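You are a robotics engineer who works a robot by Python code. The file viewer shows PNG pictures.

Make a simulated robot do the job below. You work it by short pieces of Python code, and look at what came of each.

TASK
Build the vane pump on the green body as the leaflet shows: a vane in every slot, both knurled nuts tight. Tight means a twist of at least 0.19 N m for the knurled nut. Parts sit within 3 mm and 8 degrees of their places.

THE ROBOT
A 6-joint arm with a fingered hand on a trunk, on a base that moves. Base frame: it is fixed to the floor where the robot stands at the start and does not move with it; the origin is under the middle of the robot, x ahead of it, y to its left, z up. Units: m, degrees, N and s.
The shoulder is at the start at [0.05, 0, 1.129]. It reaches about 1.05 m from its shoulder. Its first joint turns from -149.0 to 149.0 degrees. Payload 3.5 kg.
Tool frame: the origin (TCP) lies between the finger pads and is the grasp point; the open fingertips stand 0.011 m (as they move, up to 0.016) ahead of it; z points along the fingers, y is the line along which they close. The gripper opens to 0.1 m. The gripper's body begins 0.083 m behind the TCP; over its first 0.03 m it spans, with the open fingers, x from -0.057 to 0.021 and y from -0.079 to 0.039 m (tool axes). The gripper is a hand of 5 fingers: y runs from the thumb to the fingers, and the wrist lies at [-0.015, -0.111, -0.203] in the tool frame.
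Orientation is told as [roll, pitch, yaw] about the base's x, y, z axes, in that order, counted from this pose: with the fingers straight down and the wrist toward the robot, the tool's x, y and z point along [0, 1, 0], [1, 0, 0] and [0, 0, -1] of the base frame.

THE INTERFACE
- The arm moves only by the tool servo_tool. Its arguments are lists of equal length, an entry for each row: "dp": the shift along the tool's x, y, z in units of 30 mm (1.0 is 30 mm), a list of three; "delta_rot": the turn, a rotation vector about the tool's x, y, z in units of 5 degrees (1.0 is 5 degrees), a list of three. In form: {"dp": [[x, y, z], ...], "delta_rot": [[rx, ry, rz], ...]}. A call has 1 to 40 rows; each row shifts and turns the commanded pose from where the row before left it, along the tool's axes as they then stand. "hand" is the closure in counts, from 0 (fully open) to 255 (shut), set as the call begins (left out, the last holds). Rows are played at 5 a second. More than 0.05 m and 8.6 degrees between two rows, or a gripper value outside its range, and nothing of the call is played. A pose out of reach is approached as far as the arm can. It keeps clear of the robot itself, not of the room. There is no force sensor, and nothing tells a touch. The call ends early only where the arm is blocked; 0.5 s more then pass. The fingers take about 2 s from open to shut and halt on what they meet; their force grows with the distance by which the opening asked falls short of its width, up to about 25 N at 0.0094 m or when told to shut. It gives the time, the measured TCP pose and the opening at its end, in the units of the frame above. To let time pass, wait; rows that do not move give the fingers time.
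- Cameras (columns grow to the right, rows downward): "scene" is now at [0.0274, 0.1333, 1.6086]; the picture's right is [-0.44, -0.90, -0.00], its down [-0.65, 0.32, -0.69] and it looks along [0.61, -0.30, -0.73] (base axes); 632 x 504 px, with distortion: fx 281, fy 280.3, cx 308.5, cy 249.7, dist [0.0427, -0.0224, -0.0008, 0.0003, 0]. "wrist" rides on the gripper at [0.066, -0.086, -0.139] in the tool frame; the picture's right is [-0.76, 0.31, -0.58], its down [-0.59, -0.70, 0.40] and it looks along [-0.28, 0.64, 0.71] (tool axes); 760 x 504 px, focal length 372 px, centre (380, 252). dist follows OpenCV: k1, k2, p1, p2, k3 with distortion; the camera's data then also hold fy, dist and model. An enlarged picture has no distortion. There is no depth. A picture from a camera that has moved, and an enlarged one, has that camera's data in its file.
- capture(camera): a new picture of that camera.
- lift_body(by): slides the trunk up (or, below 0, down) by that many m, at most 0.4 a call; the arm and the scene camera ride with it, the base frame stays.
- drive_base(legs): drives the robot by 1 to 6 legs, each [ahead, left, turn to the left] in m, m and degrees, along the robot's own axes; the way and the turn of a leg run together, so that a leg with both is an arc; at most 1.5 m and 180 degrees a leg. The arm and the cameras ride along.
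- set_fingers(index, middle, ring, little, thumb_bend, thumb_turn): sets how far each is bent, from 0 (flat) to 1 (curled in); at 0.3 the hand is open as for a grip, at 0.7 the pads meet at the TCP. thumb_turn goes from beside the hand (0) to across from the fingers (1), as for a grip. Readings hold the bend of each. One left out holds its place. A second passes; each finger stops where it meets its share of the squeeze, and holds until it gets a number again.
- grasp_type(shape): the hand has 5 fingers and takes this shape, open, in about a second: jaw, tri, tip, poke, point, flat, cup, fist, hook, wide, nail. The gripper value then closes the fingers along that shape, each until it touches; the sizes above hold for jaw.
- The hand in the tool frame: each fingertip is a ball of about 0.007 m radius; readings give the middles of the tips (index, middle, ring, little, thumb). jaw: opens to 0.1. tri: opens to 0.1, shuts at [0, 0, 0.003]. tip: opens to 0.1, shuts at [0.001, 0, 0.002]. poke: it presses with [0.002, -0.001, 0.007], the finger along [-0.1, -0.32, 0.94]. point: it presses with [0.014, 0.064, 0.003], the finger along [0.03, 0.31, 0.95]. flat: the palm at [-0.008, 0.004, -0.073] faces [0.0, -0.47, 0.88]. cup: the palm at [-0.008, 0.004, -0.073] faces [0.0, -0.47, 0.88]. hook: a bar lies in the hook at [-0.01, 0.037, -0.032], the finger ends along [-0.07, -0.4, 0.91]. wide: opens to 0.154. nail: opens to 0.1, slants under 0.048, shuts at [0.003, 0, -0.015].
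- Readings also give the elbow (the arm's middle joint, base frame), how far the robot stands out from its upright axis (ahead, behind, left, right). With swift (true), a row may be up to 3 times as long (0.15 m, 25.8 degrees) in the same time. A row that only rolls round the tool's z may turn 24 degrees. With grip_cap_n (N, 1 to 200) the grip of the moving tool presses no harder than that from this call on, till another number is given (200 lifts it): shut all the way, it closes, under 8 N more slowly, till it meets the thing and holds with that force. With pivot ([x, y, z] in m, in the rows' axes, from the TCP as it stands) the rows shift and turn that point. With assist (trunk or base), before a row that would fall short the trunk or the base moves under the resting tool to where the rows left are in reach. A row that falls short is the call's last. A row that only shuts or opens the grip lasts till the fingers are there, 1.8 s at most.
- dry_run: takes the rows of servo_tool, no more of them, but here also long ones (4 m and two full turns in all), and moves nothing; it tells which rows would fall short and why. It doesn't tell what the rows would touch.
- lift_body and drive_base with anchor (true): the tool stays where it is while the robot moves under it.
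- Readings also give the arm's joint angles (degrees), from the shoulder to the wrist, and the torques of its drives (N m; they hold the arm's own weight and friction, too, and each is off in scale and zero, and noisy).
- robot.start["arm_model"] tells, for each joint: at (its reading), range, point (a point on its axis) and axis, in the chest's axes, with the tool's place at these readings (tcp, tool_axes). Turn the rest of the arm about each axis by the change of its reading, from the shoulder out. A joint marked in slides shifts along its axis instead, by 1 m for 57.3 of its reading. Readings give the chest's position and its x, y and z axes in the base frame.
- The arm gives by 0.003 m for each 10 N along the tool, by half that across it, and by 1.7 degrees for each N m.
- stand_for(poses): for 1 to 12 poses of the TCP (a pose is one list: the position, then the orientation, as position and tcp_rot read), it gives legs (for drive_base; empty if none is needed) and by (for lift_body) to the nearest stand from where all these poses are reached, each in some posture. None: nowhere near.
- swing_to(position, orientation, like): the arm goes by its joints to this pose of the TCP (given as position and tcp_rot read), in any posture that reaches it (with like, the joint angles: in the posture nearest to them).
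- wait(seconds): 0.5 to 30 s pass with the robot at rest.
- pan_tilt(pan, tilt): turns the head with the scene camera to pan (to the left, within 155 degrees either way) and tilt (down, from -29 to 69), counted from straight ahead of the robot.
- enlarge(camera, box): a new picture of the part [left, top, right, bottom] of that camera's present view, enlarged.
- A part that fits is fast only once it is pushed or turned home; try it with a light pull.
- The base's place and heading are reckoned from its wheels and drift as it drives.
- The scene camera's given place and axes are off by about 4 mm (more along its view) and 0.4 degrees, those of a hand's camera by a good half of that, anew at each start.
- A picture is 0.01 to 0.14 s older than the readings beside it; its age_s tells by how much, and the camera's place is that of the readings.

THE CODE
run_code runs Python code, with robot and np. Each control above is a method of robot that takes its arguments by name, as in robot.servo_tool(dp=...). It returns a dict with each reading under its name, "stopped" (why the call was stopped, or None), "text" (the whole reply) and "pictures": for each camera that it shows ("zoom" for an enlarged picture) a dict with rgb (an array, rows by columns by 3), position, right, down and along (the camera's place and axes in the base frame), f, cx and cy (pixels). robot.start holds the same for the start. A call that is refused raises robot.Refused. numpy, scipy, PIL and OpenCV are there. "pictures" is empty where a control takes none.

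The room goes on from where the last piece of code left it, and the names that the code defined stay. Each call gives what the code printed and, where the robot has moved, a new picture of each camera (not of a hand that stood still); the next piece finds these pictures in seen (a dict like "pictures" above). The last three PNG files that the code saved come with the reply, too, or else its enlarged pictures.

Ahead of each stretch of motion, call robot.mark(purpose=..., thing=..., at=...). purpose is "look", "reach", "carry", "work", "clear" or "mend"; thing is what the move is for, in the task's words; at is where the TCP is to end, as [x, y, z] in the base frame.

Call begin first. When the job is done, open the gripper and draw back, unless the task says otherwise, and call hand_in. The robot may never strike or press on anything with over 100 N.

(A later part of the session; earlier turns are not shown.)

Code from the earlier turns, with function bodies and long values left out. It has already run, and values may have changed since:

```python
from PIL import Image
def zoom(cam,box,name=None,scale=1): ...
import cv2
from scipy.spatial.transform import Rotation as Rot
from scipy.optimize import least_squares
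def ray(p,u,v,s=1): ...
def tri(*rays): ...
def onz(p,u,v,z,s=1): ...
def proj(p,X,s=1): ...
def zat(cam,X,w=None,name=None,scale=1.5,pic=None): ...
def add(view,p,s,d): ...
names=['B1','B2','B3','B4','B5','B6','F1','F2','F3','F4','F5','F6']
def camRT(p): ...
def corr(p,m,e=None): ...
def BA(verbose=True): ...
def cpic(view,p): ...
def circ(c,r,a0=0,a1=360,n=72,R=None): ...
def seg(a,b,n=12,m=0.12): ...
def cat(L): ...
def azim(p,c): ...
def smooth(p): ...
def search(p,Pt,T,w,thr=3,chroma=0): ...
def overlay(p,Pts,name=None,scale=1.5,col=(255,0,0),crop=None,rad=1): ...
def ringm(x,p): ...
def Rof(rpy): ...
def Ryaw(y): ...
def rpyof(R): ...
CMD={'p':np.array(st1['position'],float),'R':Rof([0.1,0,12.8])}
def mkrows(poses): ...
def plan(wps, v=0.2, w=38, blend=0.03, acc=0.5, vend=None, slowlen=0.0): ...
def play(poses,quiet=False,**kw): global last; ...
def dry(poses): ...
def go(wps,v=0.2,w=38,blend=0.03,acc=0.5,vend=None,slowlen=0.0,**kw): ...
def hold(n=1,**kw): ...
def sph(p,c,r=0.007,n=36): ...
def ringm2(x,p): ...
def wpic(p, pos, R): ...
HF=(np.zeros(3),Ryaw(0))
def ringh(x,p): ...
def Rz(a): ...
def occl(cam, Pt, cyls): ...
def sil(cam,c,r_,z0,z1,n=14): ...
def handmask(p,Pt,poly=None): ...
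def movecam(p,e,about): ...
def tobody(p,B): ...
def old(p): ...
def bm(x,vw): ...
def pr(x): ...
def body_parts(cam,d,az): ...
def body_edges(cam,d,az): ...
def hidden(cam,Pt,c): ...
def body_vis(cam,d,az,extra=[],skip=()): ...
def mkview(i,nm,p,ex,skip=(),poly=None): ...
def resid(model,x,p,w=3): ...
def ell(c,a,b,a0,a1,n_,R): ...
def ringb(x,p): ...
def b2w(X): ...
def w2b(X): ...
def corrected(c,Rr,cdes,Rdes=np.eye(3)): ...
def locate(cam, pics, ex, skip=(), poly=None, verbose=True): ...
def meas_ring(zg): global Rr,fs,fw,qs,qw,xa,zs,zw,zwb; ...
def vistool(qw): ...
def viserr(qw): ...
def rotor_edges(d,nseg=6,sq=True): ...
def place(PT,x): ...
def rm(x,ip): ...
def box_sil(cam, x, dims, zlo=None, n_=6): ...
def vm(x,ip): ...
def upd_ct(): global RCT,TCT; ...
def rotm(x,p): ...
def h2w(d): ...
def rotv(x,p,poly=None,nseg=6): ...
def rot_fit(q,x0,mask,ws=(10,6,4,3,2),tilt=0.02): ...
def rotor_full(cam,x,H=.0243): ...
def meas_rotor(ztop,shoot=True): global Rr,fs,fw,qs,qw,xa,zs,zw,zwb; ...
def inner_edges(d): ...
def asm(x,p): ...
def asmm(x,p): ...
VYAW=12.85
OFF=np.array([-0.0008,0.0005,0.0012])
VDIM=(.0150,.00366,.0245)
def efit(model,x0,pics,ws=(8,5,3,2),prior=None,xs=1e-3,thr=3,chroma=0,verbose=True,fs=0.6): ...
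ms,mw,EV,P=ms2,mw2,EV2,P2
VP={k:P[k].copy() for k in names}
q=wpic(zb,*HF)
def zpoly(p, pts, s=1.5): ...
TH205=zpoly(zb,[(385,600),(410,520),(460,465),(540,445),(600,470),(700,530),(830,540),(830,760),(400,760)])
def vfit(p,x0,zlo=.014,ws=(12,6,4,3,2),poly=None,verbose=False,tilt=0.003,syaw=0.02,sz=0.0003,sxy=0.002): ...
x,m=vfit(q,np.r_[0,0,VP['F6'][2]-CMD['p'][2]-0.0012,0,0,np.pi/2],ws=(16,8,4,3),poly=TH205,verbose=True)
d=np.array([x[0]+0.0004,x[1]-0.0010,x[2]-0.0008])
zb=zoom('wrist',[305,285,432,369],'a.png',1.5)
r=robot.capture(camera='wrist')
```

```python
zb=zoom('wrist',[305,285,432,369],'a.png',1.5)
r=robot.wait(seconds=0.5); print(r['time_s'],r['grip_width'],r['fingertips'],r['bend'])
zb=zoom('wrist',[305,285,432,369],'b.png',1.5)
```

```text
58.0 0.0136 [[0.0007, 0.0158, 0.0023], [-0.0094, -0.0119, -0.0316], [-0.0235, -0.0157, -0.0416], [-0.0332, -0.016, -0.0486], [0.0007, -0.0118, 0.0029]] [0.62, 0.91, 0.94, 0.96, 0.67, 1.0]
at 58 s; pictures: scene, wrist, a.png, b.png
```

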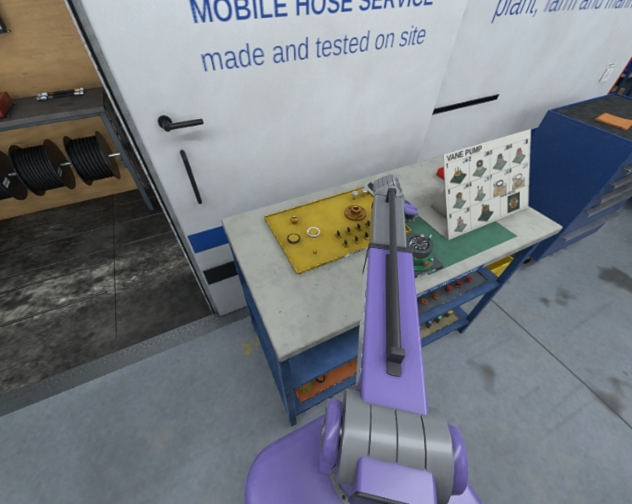

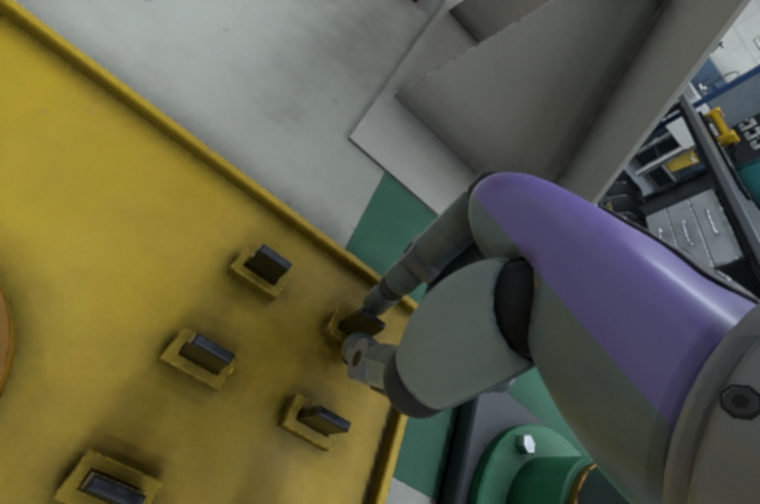

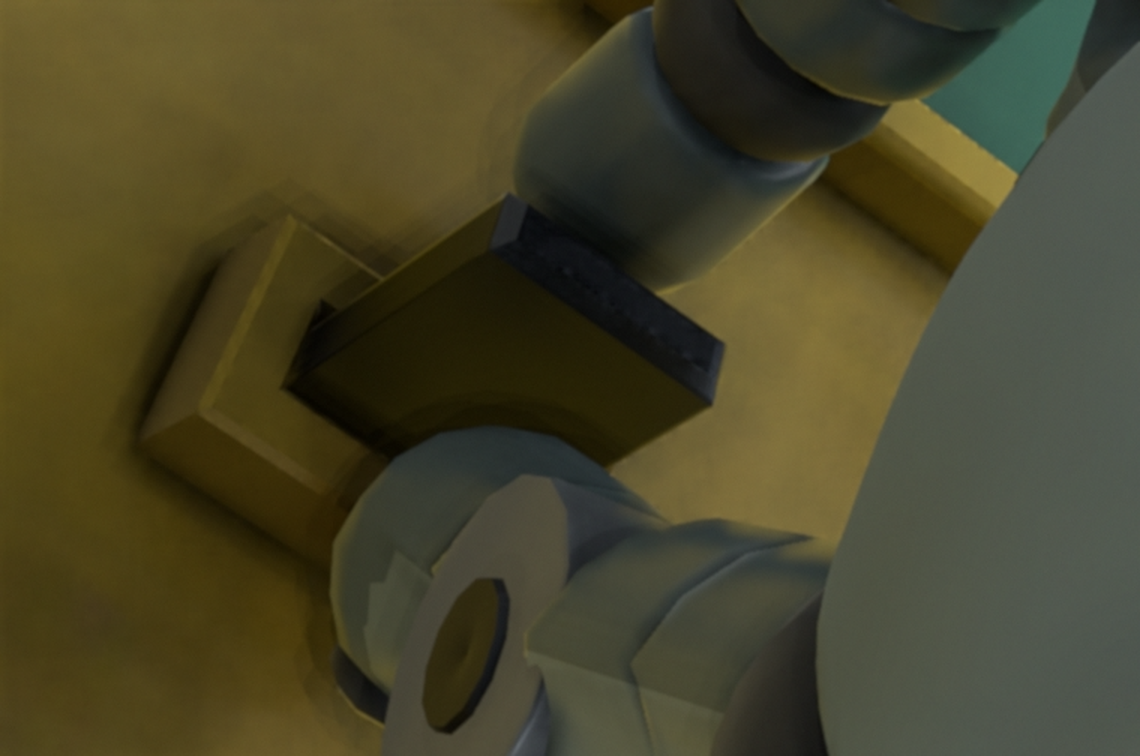

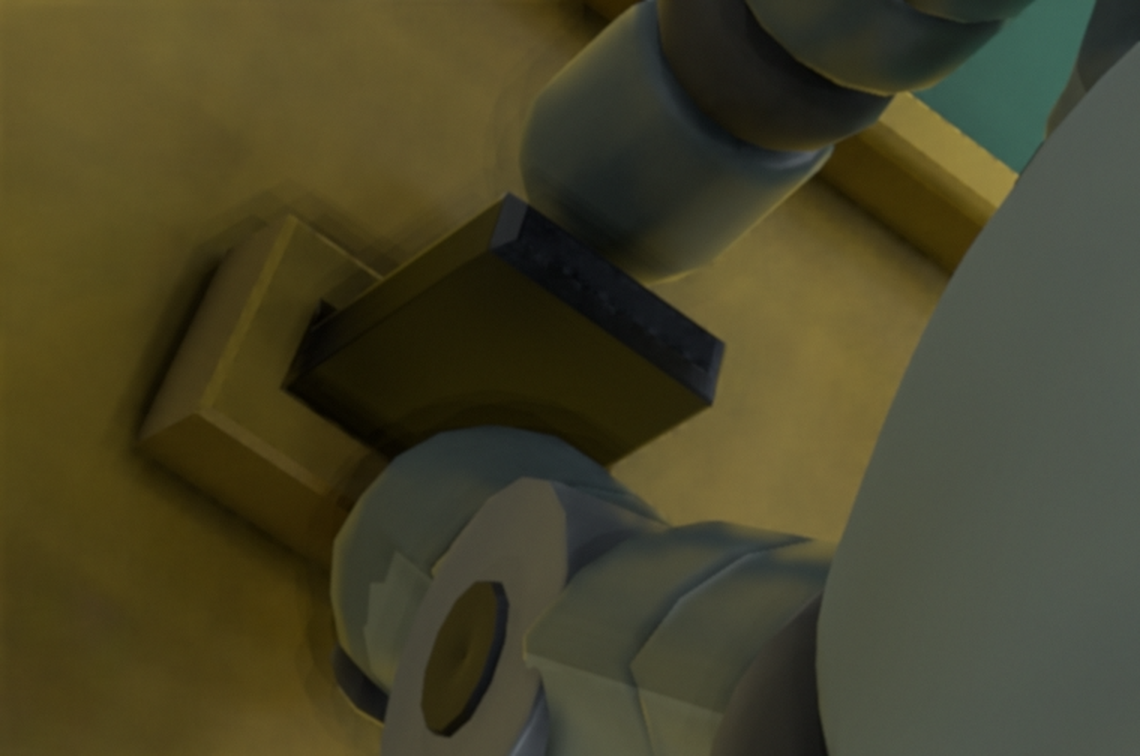

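```python
r=hold(1,hand=255,grip_cap_n=18); print(r['fingertips'],r['bend'])
zb=zoom('wrist',[305,285,432,369],'a.png',1.5); zf=zoom('wrist',[330,160,560,340],'b.png',1.5)
```

```text
t=60.6 rows=1 pos=[0.8111, -0.208, 0.9054] rot=[0.1, 0.1, -77.0] err_mm=[-0.3  0.6 -0.4] err_deg=[ 0.12 -0.08  0.15] w=0.0195 stop=None
   q=[36.7, 88.3, 0.0, 10.9, -31.4, -67.4, 60.0] tq=[0.56, 25.87, 0.29, -0.69, -0.59, 0.65, -0.02] chestz=1.1296
[[0.0007, 0.0158, 0.0023], [-0.0094, -0.0119, -0.0316], [-0.0235, -0.0157, -0.0416], [-0.0332, -0.016, -0.0486], [0.0007, -0.0118, 0.0029]] [0.64, 0.91, 0.94, 0.96, 0.67, 1.0]
at 61 s; pictures: scene, wrist, a.png, b.png
```

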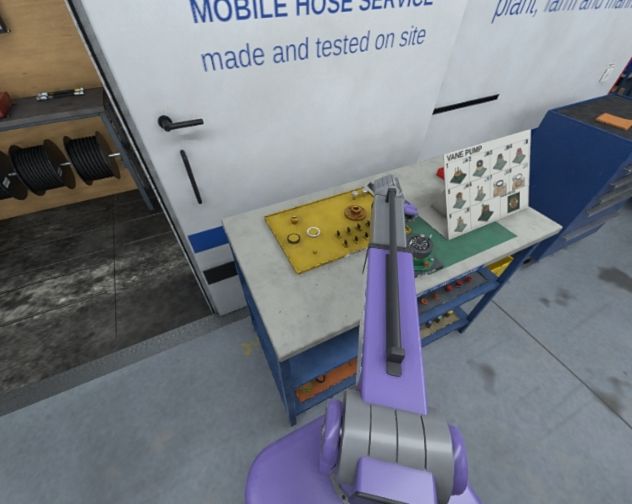

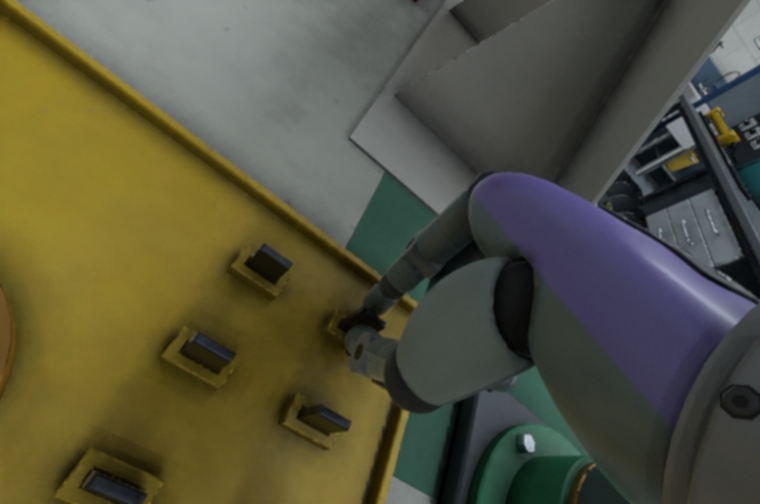

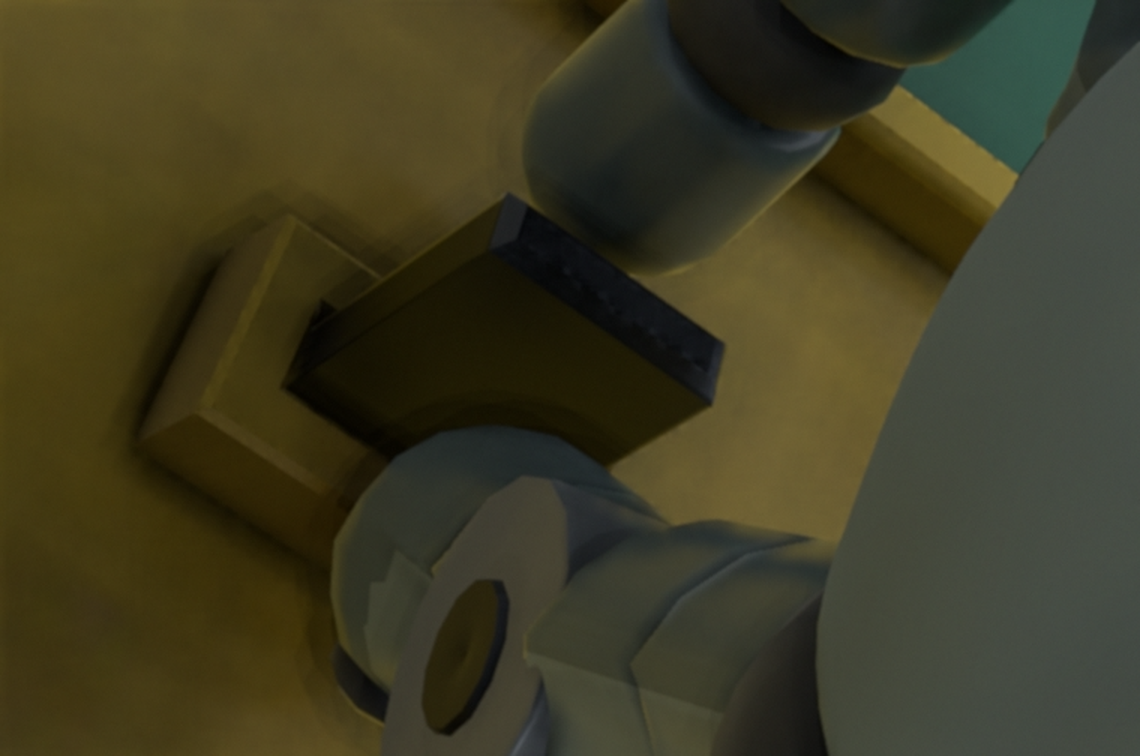

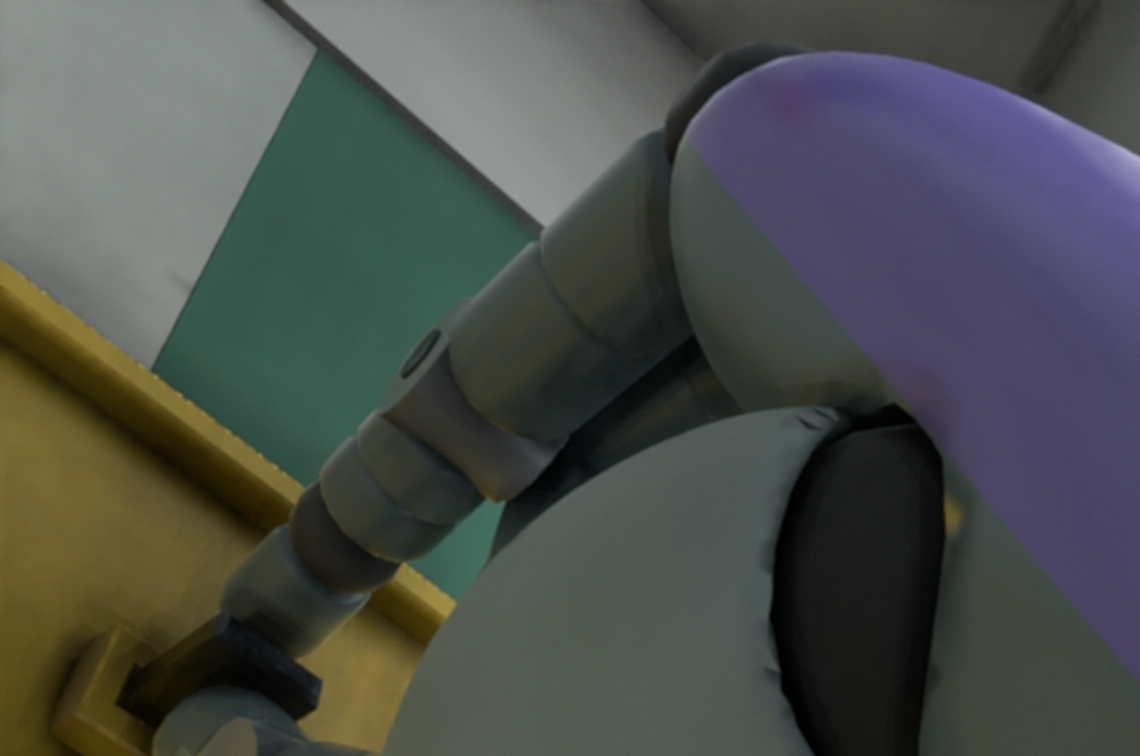

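```python
r=robot.wait(seconds=0.5); print(r['time_s'],r['grip_width'],r['fingertips'],r['bend'])
zb=zoom('wrist',[305,285,432,369],'a.png',1.5)
```

```text
63.8 0.0152 [[0.0007, 0.0158, 0.0023], [-0.0094, -0.0119, -0.0316], [-0.0231, -0.0167, -0.0413], [-0.0332, -0.016, -0.0486], [-0.0014, -0.0141, 0.0033]] [0.62, 0.91, 0.94, 0.96, 0.65, 1.0]
at 64 s; pictures: scene, wrist, a.png
```

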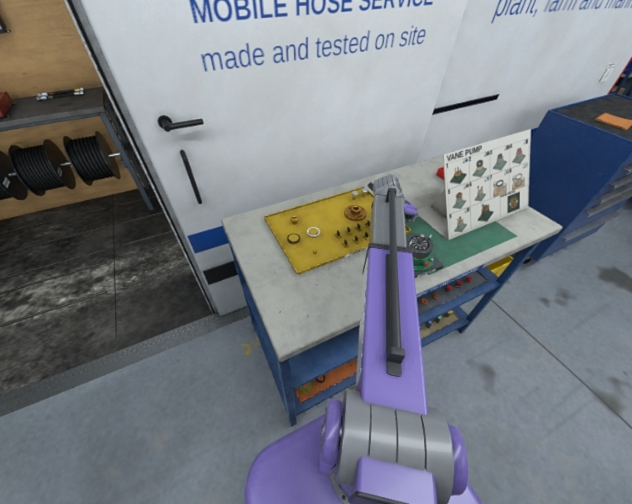

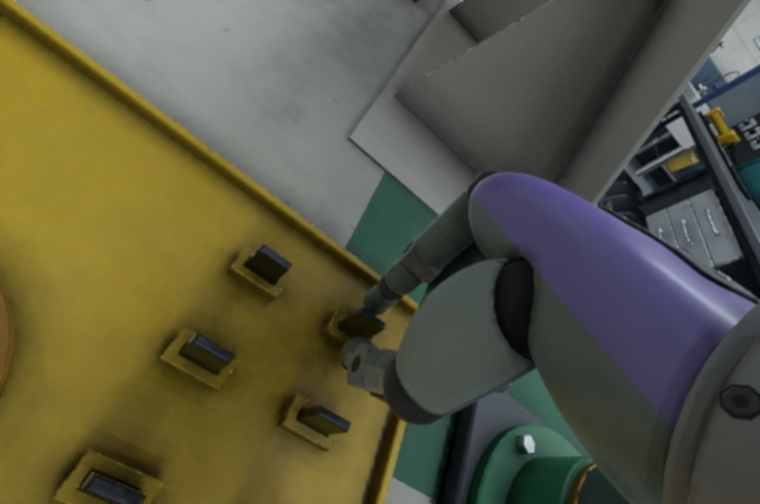

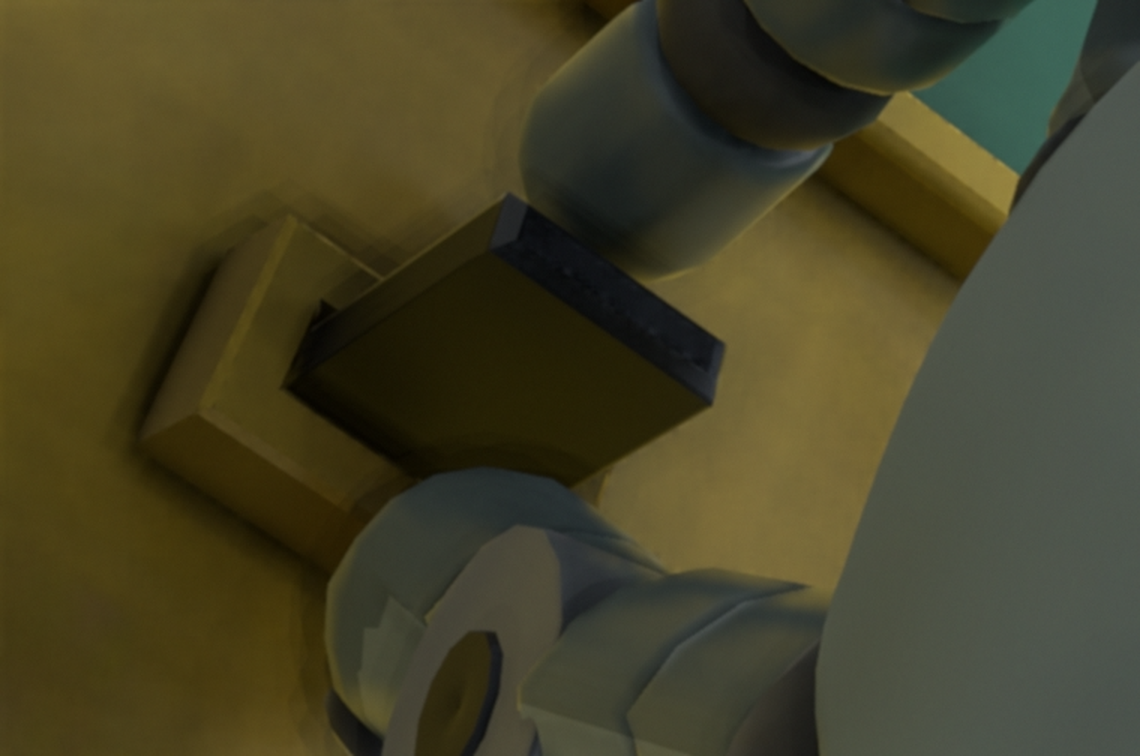

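```python
r=hold(3,hand=255,grip_cap_n=200); print(r['fingertips'],r['bend'])
zb=zoom('wrist',[305,285,432,369],'a.png',1.5)
```

```text
t=67.1 rows=3 pos=[0.8111, -0.208, 0.9054] rot=[0.1, 0.1, -77.0] err_mm=[-0.3  0.6 -0.4] err_deg=[ 0.12 -0.08  0.15] w=0.0155 stop=None
   q=[36.7, 88.3, 0.0, 10.9, -31.4, -67.4, 60.0] tq=[0.49, 25.4, 0.86, -1.24, -0.61, 0.59, -0.02] chestz=1.1296
[[0.0014, 0.0149, 0.0026], [-0.0094, -0.0119, -0.0316], [-0.0231, -0.0167, -0.0413], [-0.0332, -0.016, -0.0486], [0.0, -0.0148, 0.003]] [0.62, 0.91, 0.94, 0.96, 0.64, 1.0]
at 67 s; pictures: scene, wrist, a.png
```

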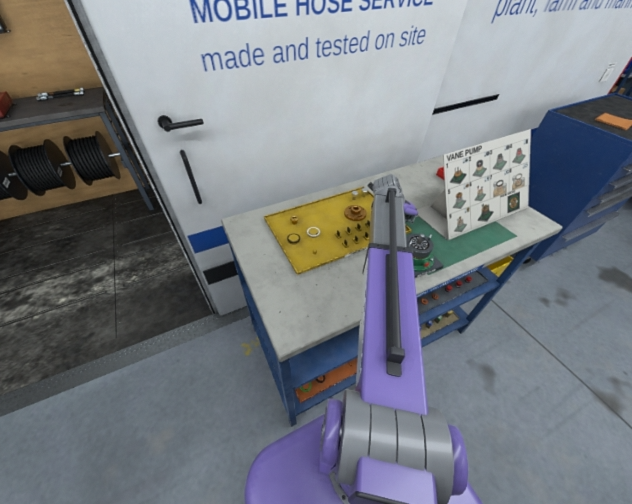

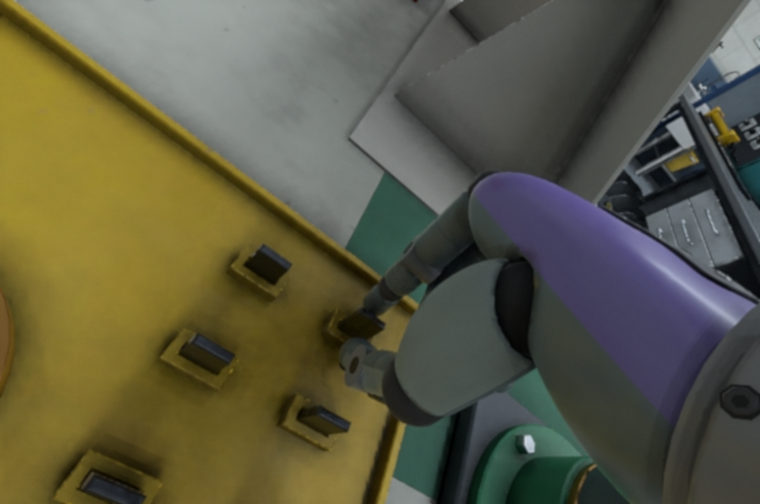

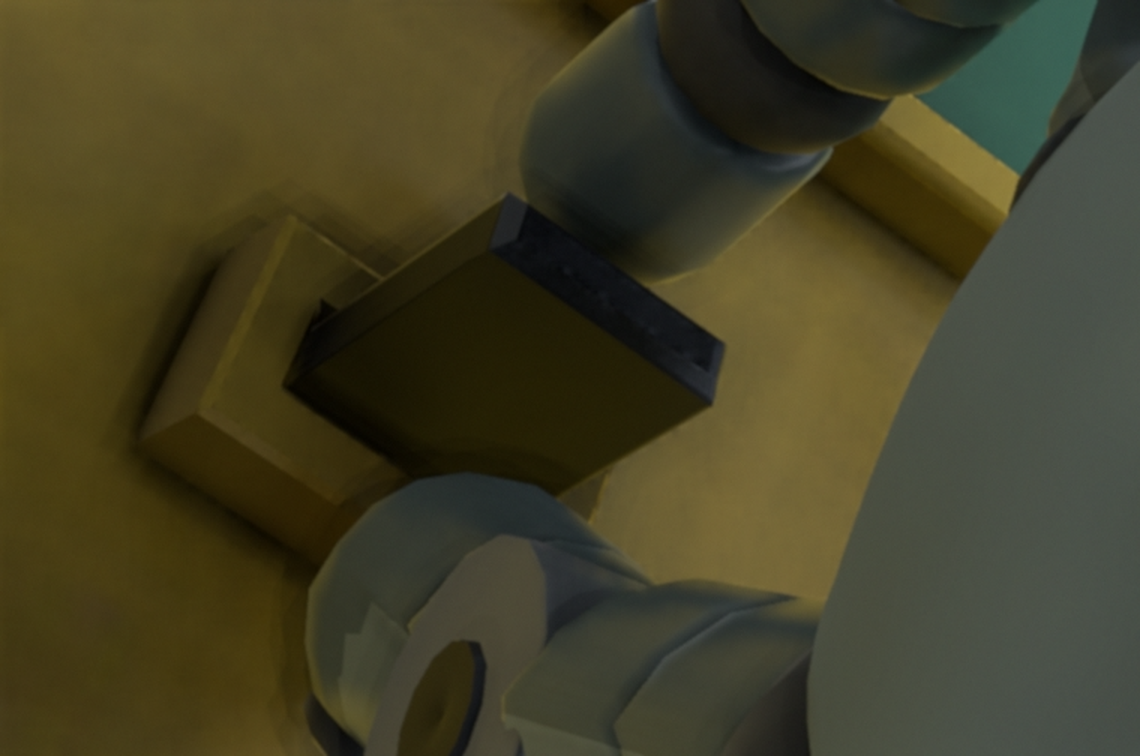

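```python
ims=[];import time
for i in range(12):
    r=robot.enlarge(camera='wrist',box=[320,230,560,430]); ims.append(r['pictures']['zoom']['rgb']); print(r.get('time_s'),r['text'][:60],r['pictures']['zoom']['age_s'])
M=np.vstack([np.hstack([cv2.resize(np.clip(im[:,:620]*1.6,0,255).astype(np.uint8),(372,302)) for im in ims[4*j:4*j+4]]) for j in range(3)])
Image.fromarray(M).save('a.png')
```

```text
None 2.52 times; it has an f, cx and cy of its own 0.087
None 2.52 times; it has an f, cx and cy of its own 0.08
None 2.52 times; it has an f, cx and cy of its own 0.073
None 2.52 times; it has an f, cx and cy of its own 0.077
None 2.52 times; it has an f, cx and cy of its own 0.08
None 2.52 times; it has an f, cx and cy of its own 0.083
None 2.52 times; it has an f, cx and cy of its own 0.086
None 2.52 times; it has an f, cx and cy of its own 0.09
None 2.52 times; it has an f, cx and cy of its own 0.083
None 2.52 times; it has an f, cx and cy of its own 0.086
None 2.52 times; it has an f, cx and cy of its own 0.079
None 2.52 times; it has an f, cx and cy of its own 0.083
at 70 s; pictures: a.png
```

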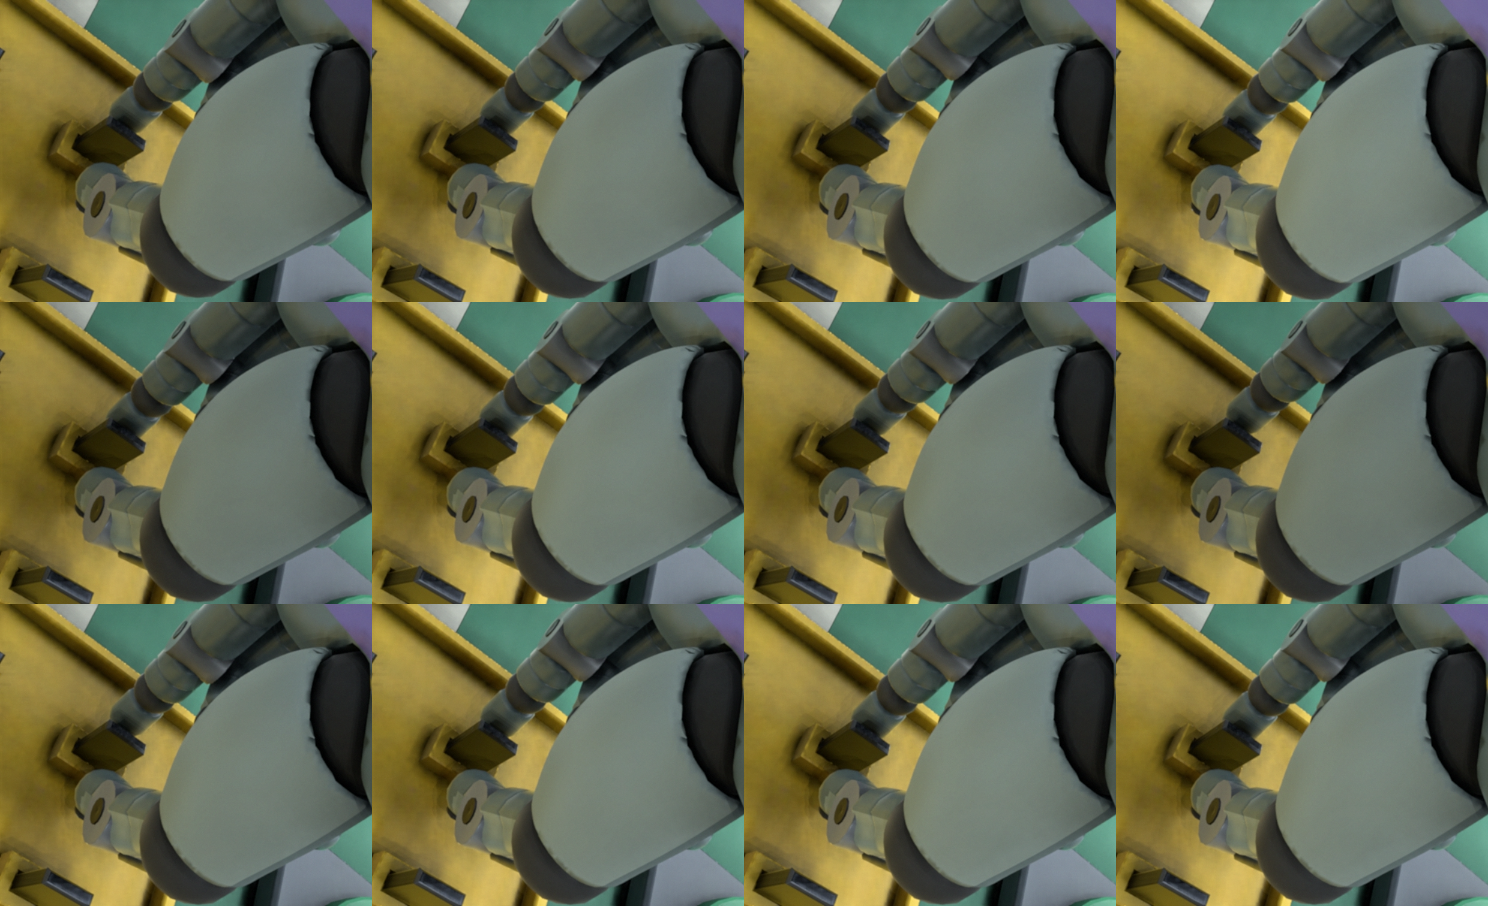

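```python
robot.mark(purpose='mend',thing='pinch on the vane',at=list(CMD['p']))
r=robot.set_fingers(middle=1.0,ring=1.0,little=1.0); print(r['time_s'],r['grip_width'],r['fingertips'],r['bend'],r['shape'])
zb=zoom('wrist',[320,230,560,430],'a.png',1.5)
```

```text
70.8 0.0158 [[0.0014, 0.0149, 0.0026], [-0.0093, -0.0191, -0.0449], [-0.0217, -0.0222, -0.049], [-0.0334, -0.0187, -0.0552], [0.0004, -0.0165, 0.0022]] [0.63, 1.0, 0.99, 1.0, 0.63, 1.0] fingers
at 71 s; pictures: scene, wrist, a.png
```

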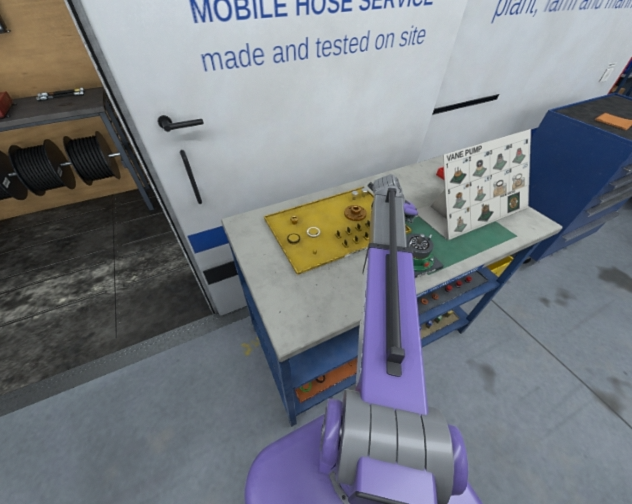

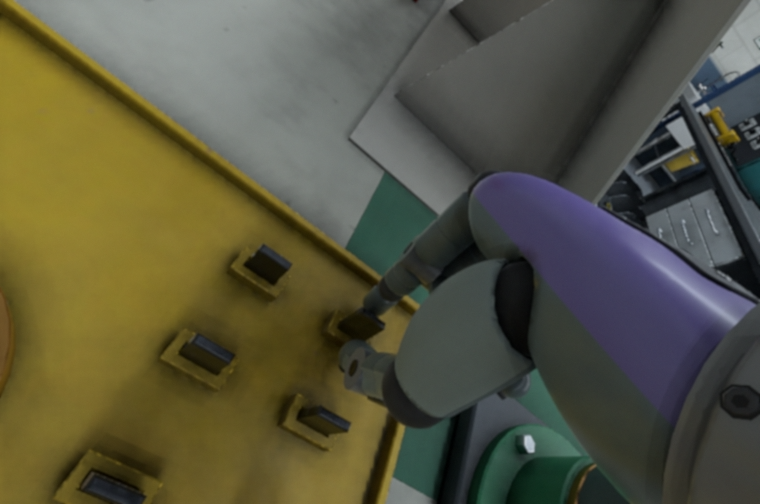

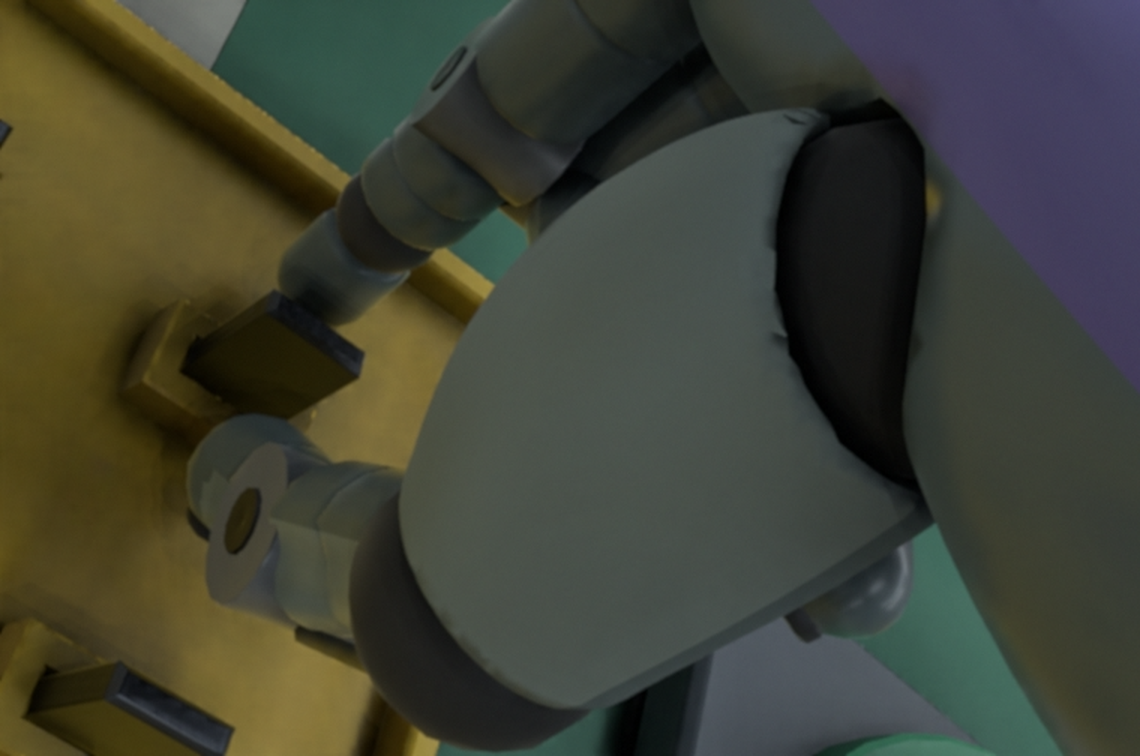

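```python
r=robot.set_fingers(index=0.71,thumb_bend=0.71); print(r['time_s'],r['grip_width'],r['fingertips'],r['bend'],r['shape'])
zb=zoom('wrist',[305,285,432,369],'a.png',1.5)
```

```text
72.1 0.0 [[0.0064, 0.0075, 0.0018], [-0.0096, -0.0196, -0.0454], [-0.0217, -0.0222, -0.049], [-0.0334, -0.0187, -0.0552], [0.0012, -0.0072, 0.0025]] [0.7, 1.0, 0.99, 1.0, 0.71, 1.0] fingers
at 72 s; pictures: scene, wrist, a.png
```

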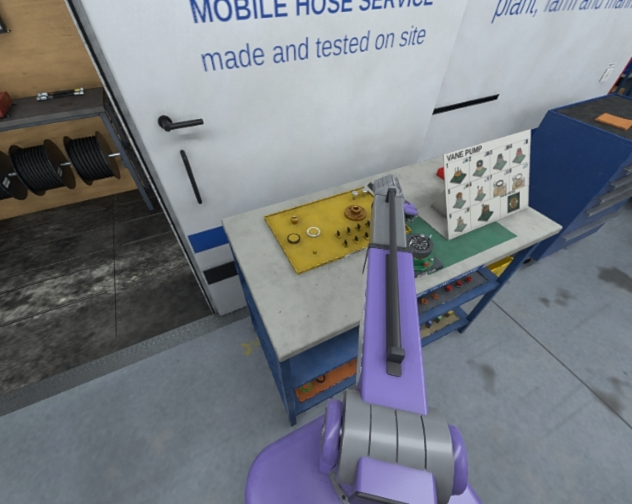

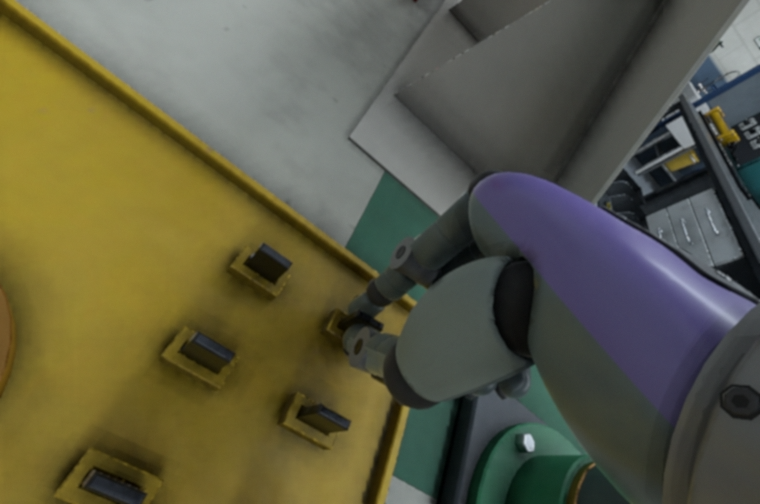

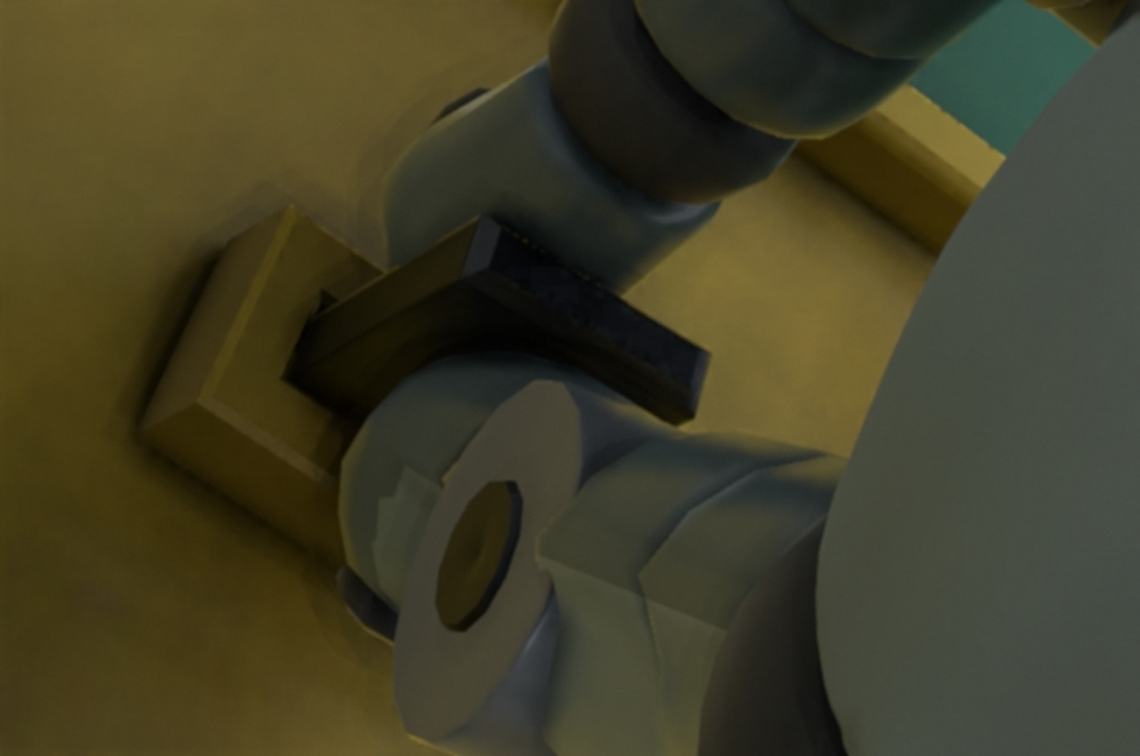

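```python
r=robot.set_fingers(index=0.63,thumb_bend=0.63,thumb_turn=0.9); print(r['time_s'],r['grip_width'],r['fingertips'],r['bend'],r['shape'])
zb=zoom('wrist',[305,285,432,369],'a.png',1.5)
```

```text
73.3 0.0202 [[0.0055, 0.0159, 0.0042], [-0.0097, -0.0188, -0.0452], [-0.0217, -0.0222, -0.049], [-0.0334, -0.0187, -0.0552], [0.0128, -0.0193, 0.0032]] [0.62, 1.0, 0.99, 1.0, 0.62, 0.94] fingers
at 73 s; pictures: scene, wrist, a.png
```

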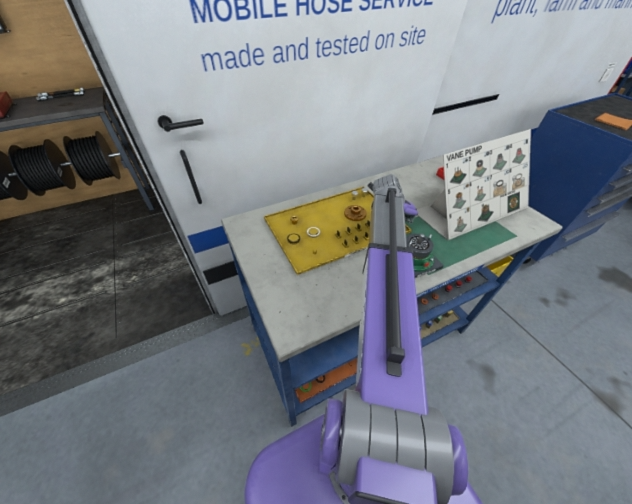

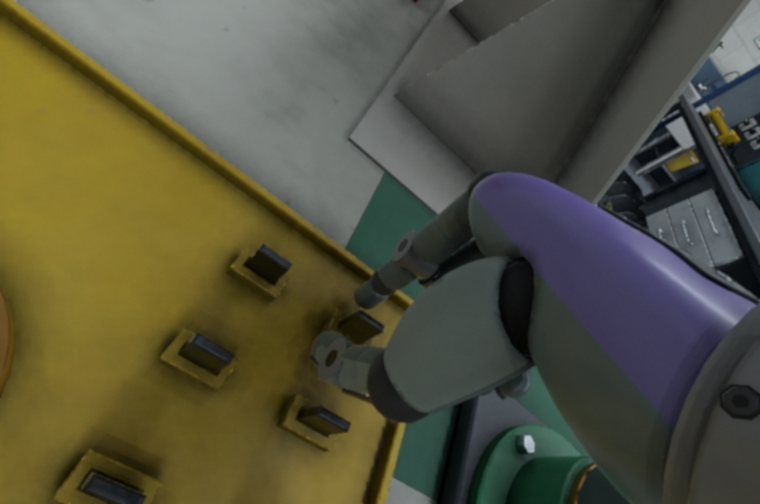

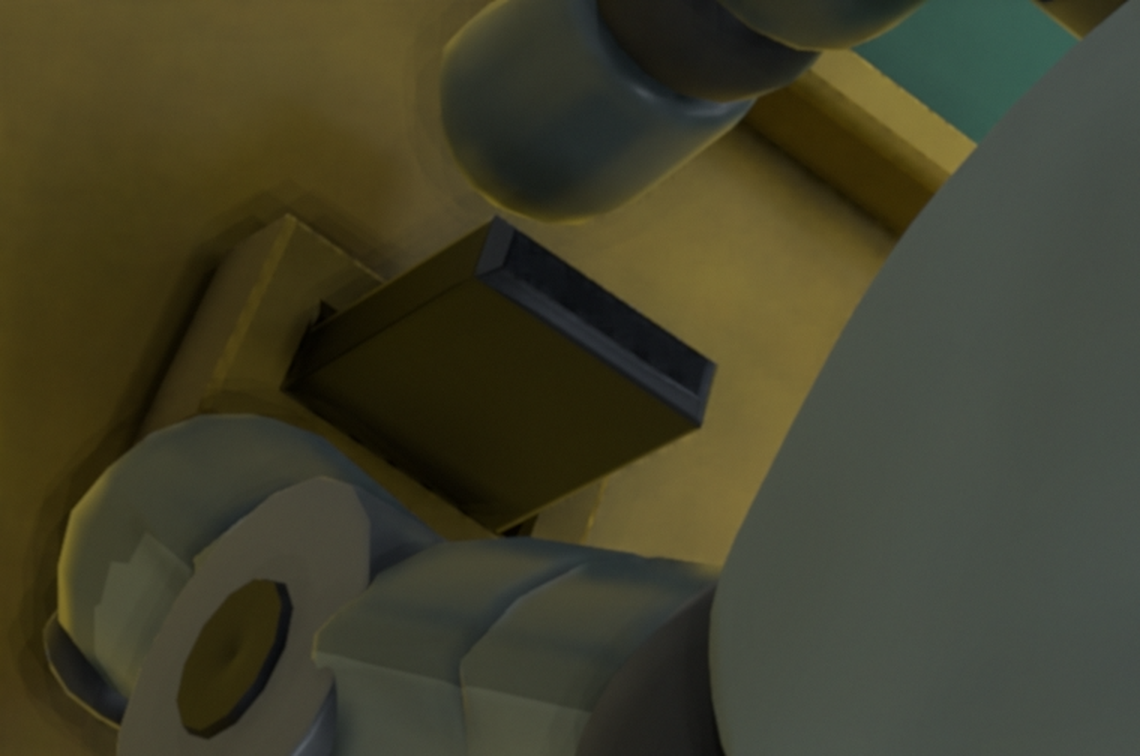

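```python
LEFT=list(names)
def loc_tray(z,keys,verbose=True,ws=(14,8,4,3,2),poly=None):
    # tool pose from the standing vanes; start at commanded pose + OFF
    p0=CMD['p']+OFF; q0=wpic(z,p0,CMD['R']); PT=cat([box_sil(q0['position'],np.r_[VP[k],0,0,np.radians(VYAW)],VDIM,.016) for k in keys])
    mk_=handmask(q0,PT[0],HANDPOLY_V if poly is None else poly)
    def m(x,_): return movecam(q0,x,p0),PT[0][mk_],PT[1][mk_]
    e=efit(m,np.zeros(6),[0],ws=ws,prior=lambda x:x/np.array([.001]*3+[.003]*3),verbose=verbose)
    loc_tray.pts=PT[0][mk_]; loc_tray.q=movecam(q0,e,p0)
    return p0+e[:3],Rot.from_rotvec(e[3:]).as_matrix()@CMD['R']
HANDPOLY_V=np.array([(470,165),(390,245),(345,285),(335,310),(305,335),(305,385),(360,405),(400,430),(560,440),(760,504),(760,290)],np.float32)
za=zoom('wrist',[50,230,430,504])
pt_,Rt_=loc_tray(za,['F5','B6','B5','B4']); print((pt_-CMD['p'])*1000)
def inhand(X,pt_,Rt_): return (np.asarray(X)-pt_)@Rt_@Ryaw(0).T
print('F6 in hand',inhand(VP['F6'],pt_,Rt_)*1000)
overlay(loc_tray.q,loc_tray.pts,'a.png')
```

```text
n [114] med 0.49 x*1e3 [-0.31 -0.86 -2.24 -3.6  -0.98  1.76] sd*1e3 [0.07 0.04 0.24 2.62 2.62 1.19]
[-1.1116 -0.3553 -1.0358]
F6 in hand [-2.2879  3.046   2.9951]
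at 73 s; pictures: a.png
```

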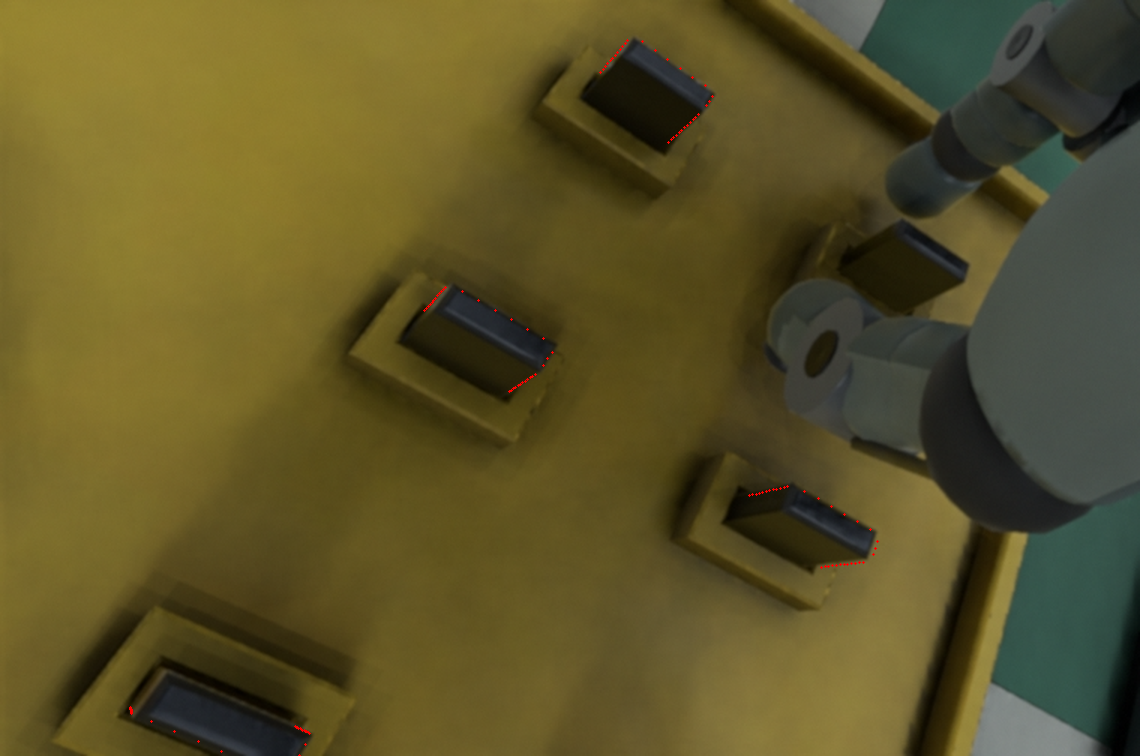

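```python
G=np.array([P[k] for k in names])
def grid(x):
    u=np.array([np.cos(x[3]),np.sin(x[3]),0]); v=np.array([-u[1],u[0],0])
    return np.array([x[:3]+u*x[4]*(i<6)-v*x[5]*(i%6) for i in range(12)])
s=least_squares(lambda x:(grid(x)-G).ravel(),np.r_[G[6],0.224,.052,.044]); xg=s.x; print(xg,np.degrees(xg[3])); print((grid(xg)-G)*1000)
VP=dict(zip(names,grid(xg))); VYAW=float(np.degrees(xg[3]))
def loc_tray(z,keys,verbose=True,ws=(14,8,4,3,2),poly=None):
    p0=CMD['p']+OFF; q0=wpic(z,p0,CMD['R']); L=[]
    for k in keys:
        x_=np.r_[VP[k],0,0,np.radians(VYAW)]; cl=Rz(-x_[5])@(q0['position']-VP[k])
        if abs(cl[0])>0.012 and abs(cl[1])>0.008: L.append(box_sil(q0['position'],x_,VDIM,.016))
    PT=cat(L); mk_=handmask(q0,PT[0],HANDPOLY_V if poly is None else poly)
    def m(x,_): return movecam(q0,x,p0),PT[0][mk_],PT[1][mk_]
    e=efit(m,np.zeros(6),[0],ws=ws,prior=lambda x:x/np.array([.001]*3+[.003]*3),verbose=verbose)
    loc_tray.pts=PT[0][mk_]; loc_tray.q=movecam(q0,e,p0)
    return p0+e[:3],Rot.from_rotvec(e[3:]).as_matrix()@CMD['R']
pt_,Rt_=loc_tray(za,['F5','B6','B5','B4']); print((pt_-CMD['p'])*1000,'F6 in hand',inhand(VP['F6'],pt_,Rt_)*1000)
overlay(loc_tray.q,loc_tray.pts,'a.png')
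q=wpic(zb,*HF)
def m(x,p): return (p,*box_sil(p['position'],x[:6],(x[6],x[7],0),.016,8))
x0=np.array([-.003,.002,.002,0,0,np.pi/2,.015,.0037])
x=efit(m,x0,[q],ws=(20,10,5,3,2),prior=lambda x:(x-x0)/np.array([.003,.003,.00005,.1,.1,.1,.001,.001]))
overlay(q,m(x,q)[1],'b.png')
```

```text
[0.7638 0.0086 0.9081 0.2244 0.0521 0.044 ] 12.858074312197514
[[-0.02    0.0658 -0.4129]
 [ 0.0581  0.0234 -0.295 ]
 [ 0.3386 -0.0826 -0.3625]
 [-0.2591  0.3644  0.3647]
 [-0.0981 -0.1167  0.4616]
 [-0.1036  0.1141  0.5409]
 [-0.0874 -0.0004 -0.4381]
 [-0.007  -0.0328 -0.3351]
 [ 0.2856 -0.1858 -0.4013]
 [-0.3119  0.0967  0.3483]
 [ 0.1359 -0.1906  0.1586]
 [ 0.0689 -0.0556  0.3708]]
n [97] med 0.41 x*1e3 [ 0.   -0.41 -0.65  0.39  0.63  4.59] sd*1e3 [0.06 0.07 0.24 2.68 2.58 1.28]
[-0.7968  0.0895  0.5453] F6 in hand [-1.8598  2.6981  1.7771]
n [28] med 0.38 x*1e3 [  -3.59    2.66    2.    108.67    8.52 1592.82   14.41    5.63] sd*1e3 [ 0.26  0.16  0.05 64.94 43.36 29.27  0.23  0.31]
at 73 s; pictures: a.png, b.png
```

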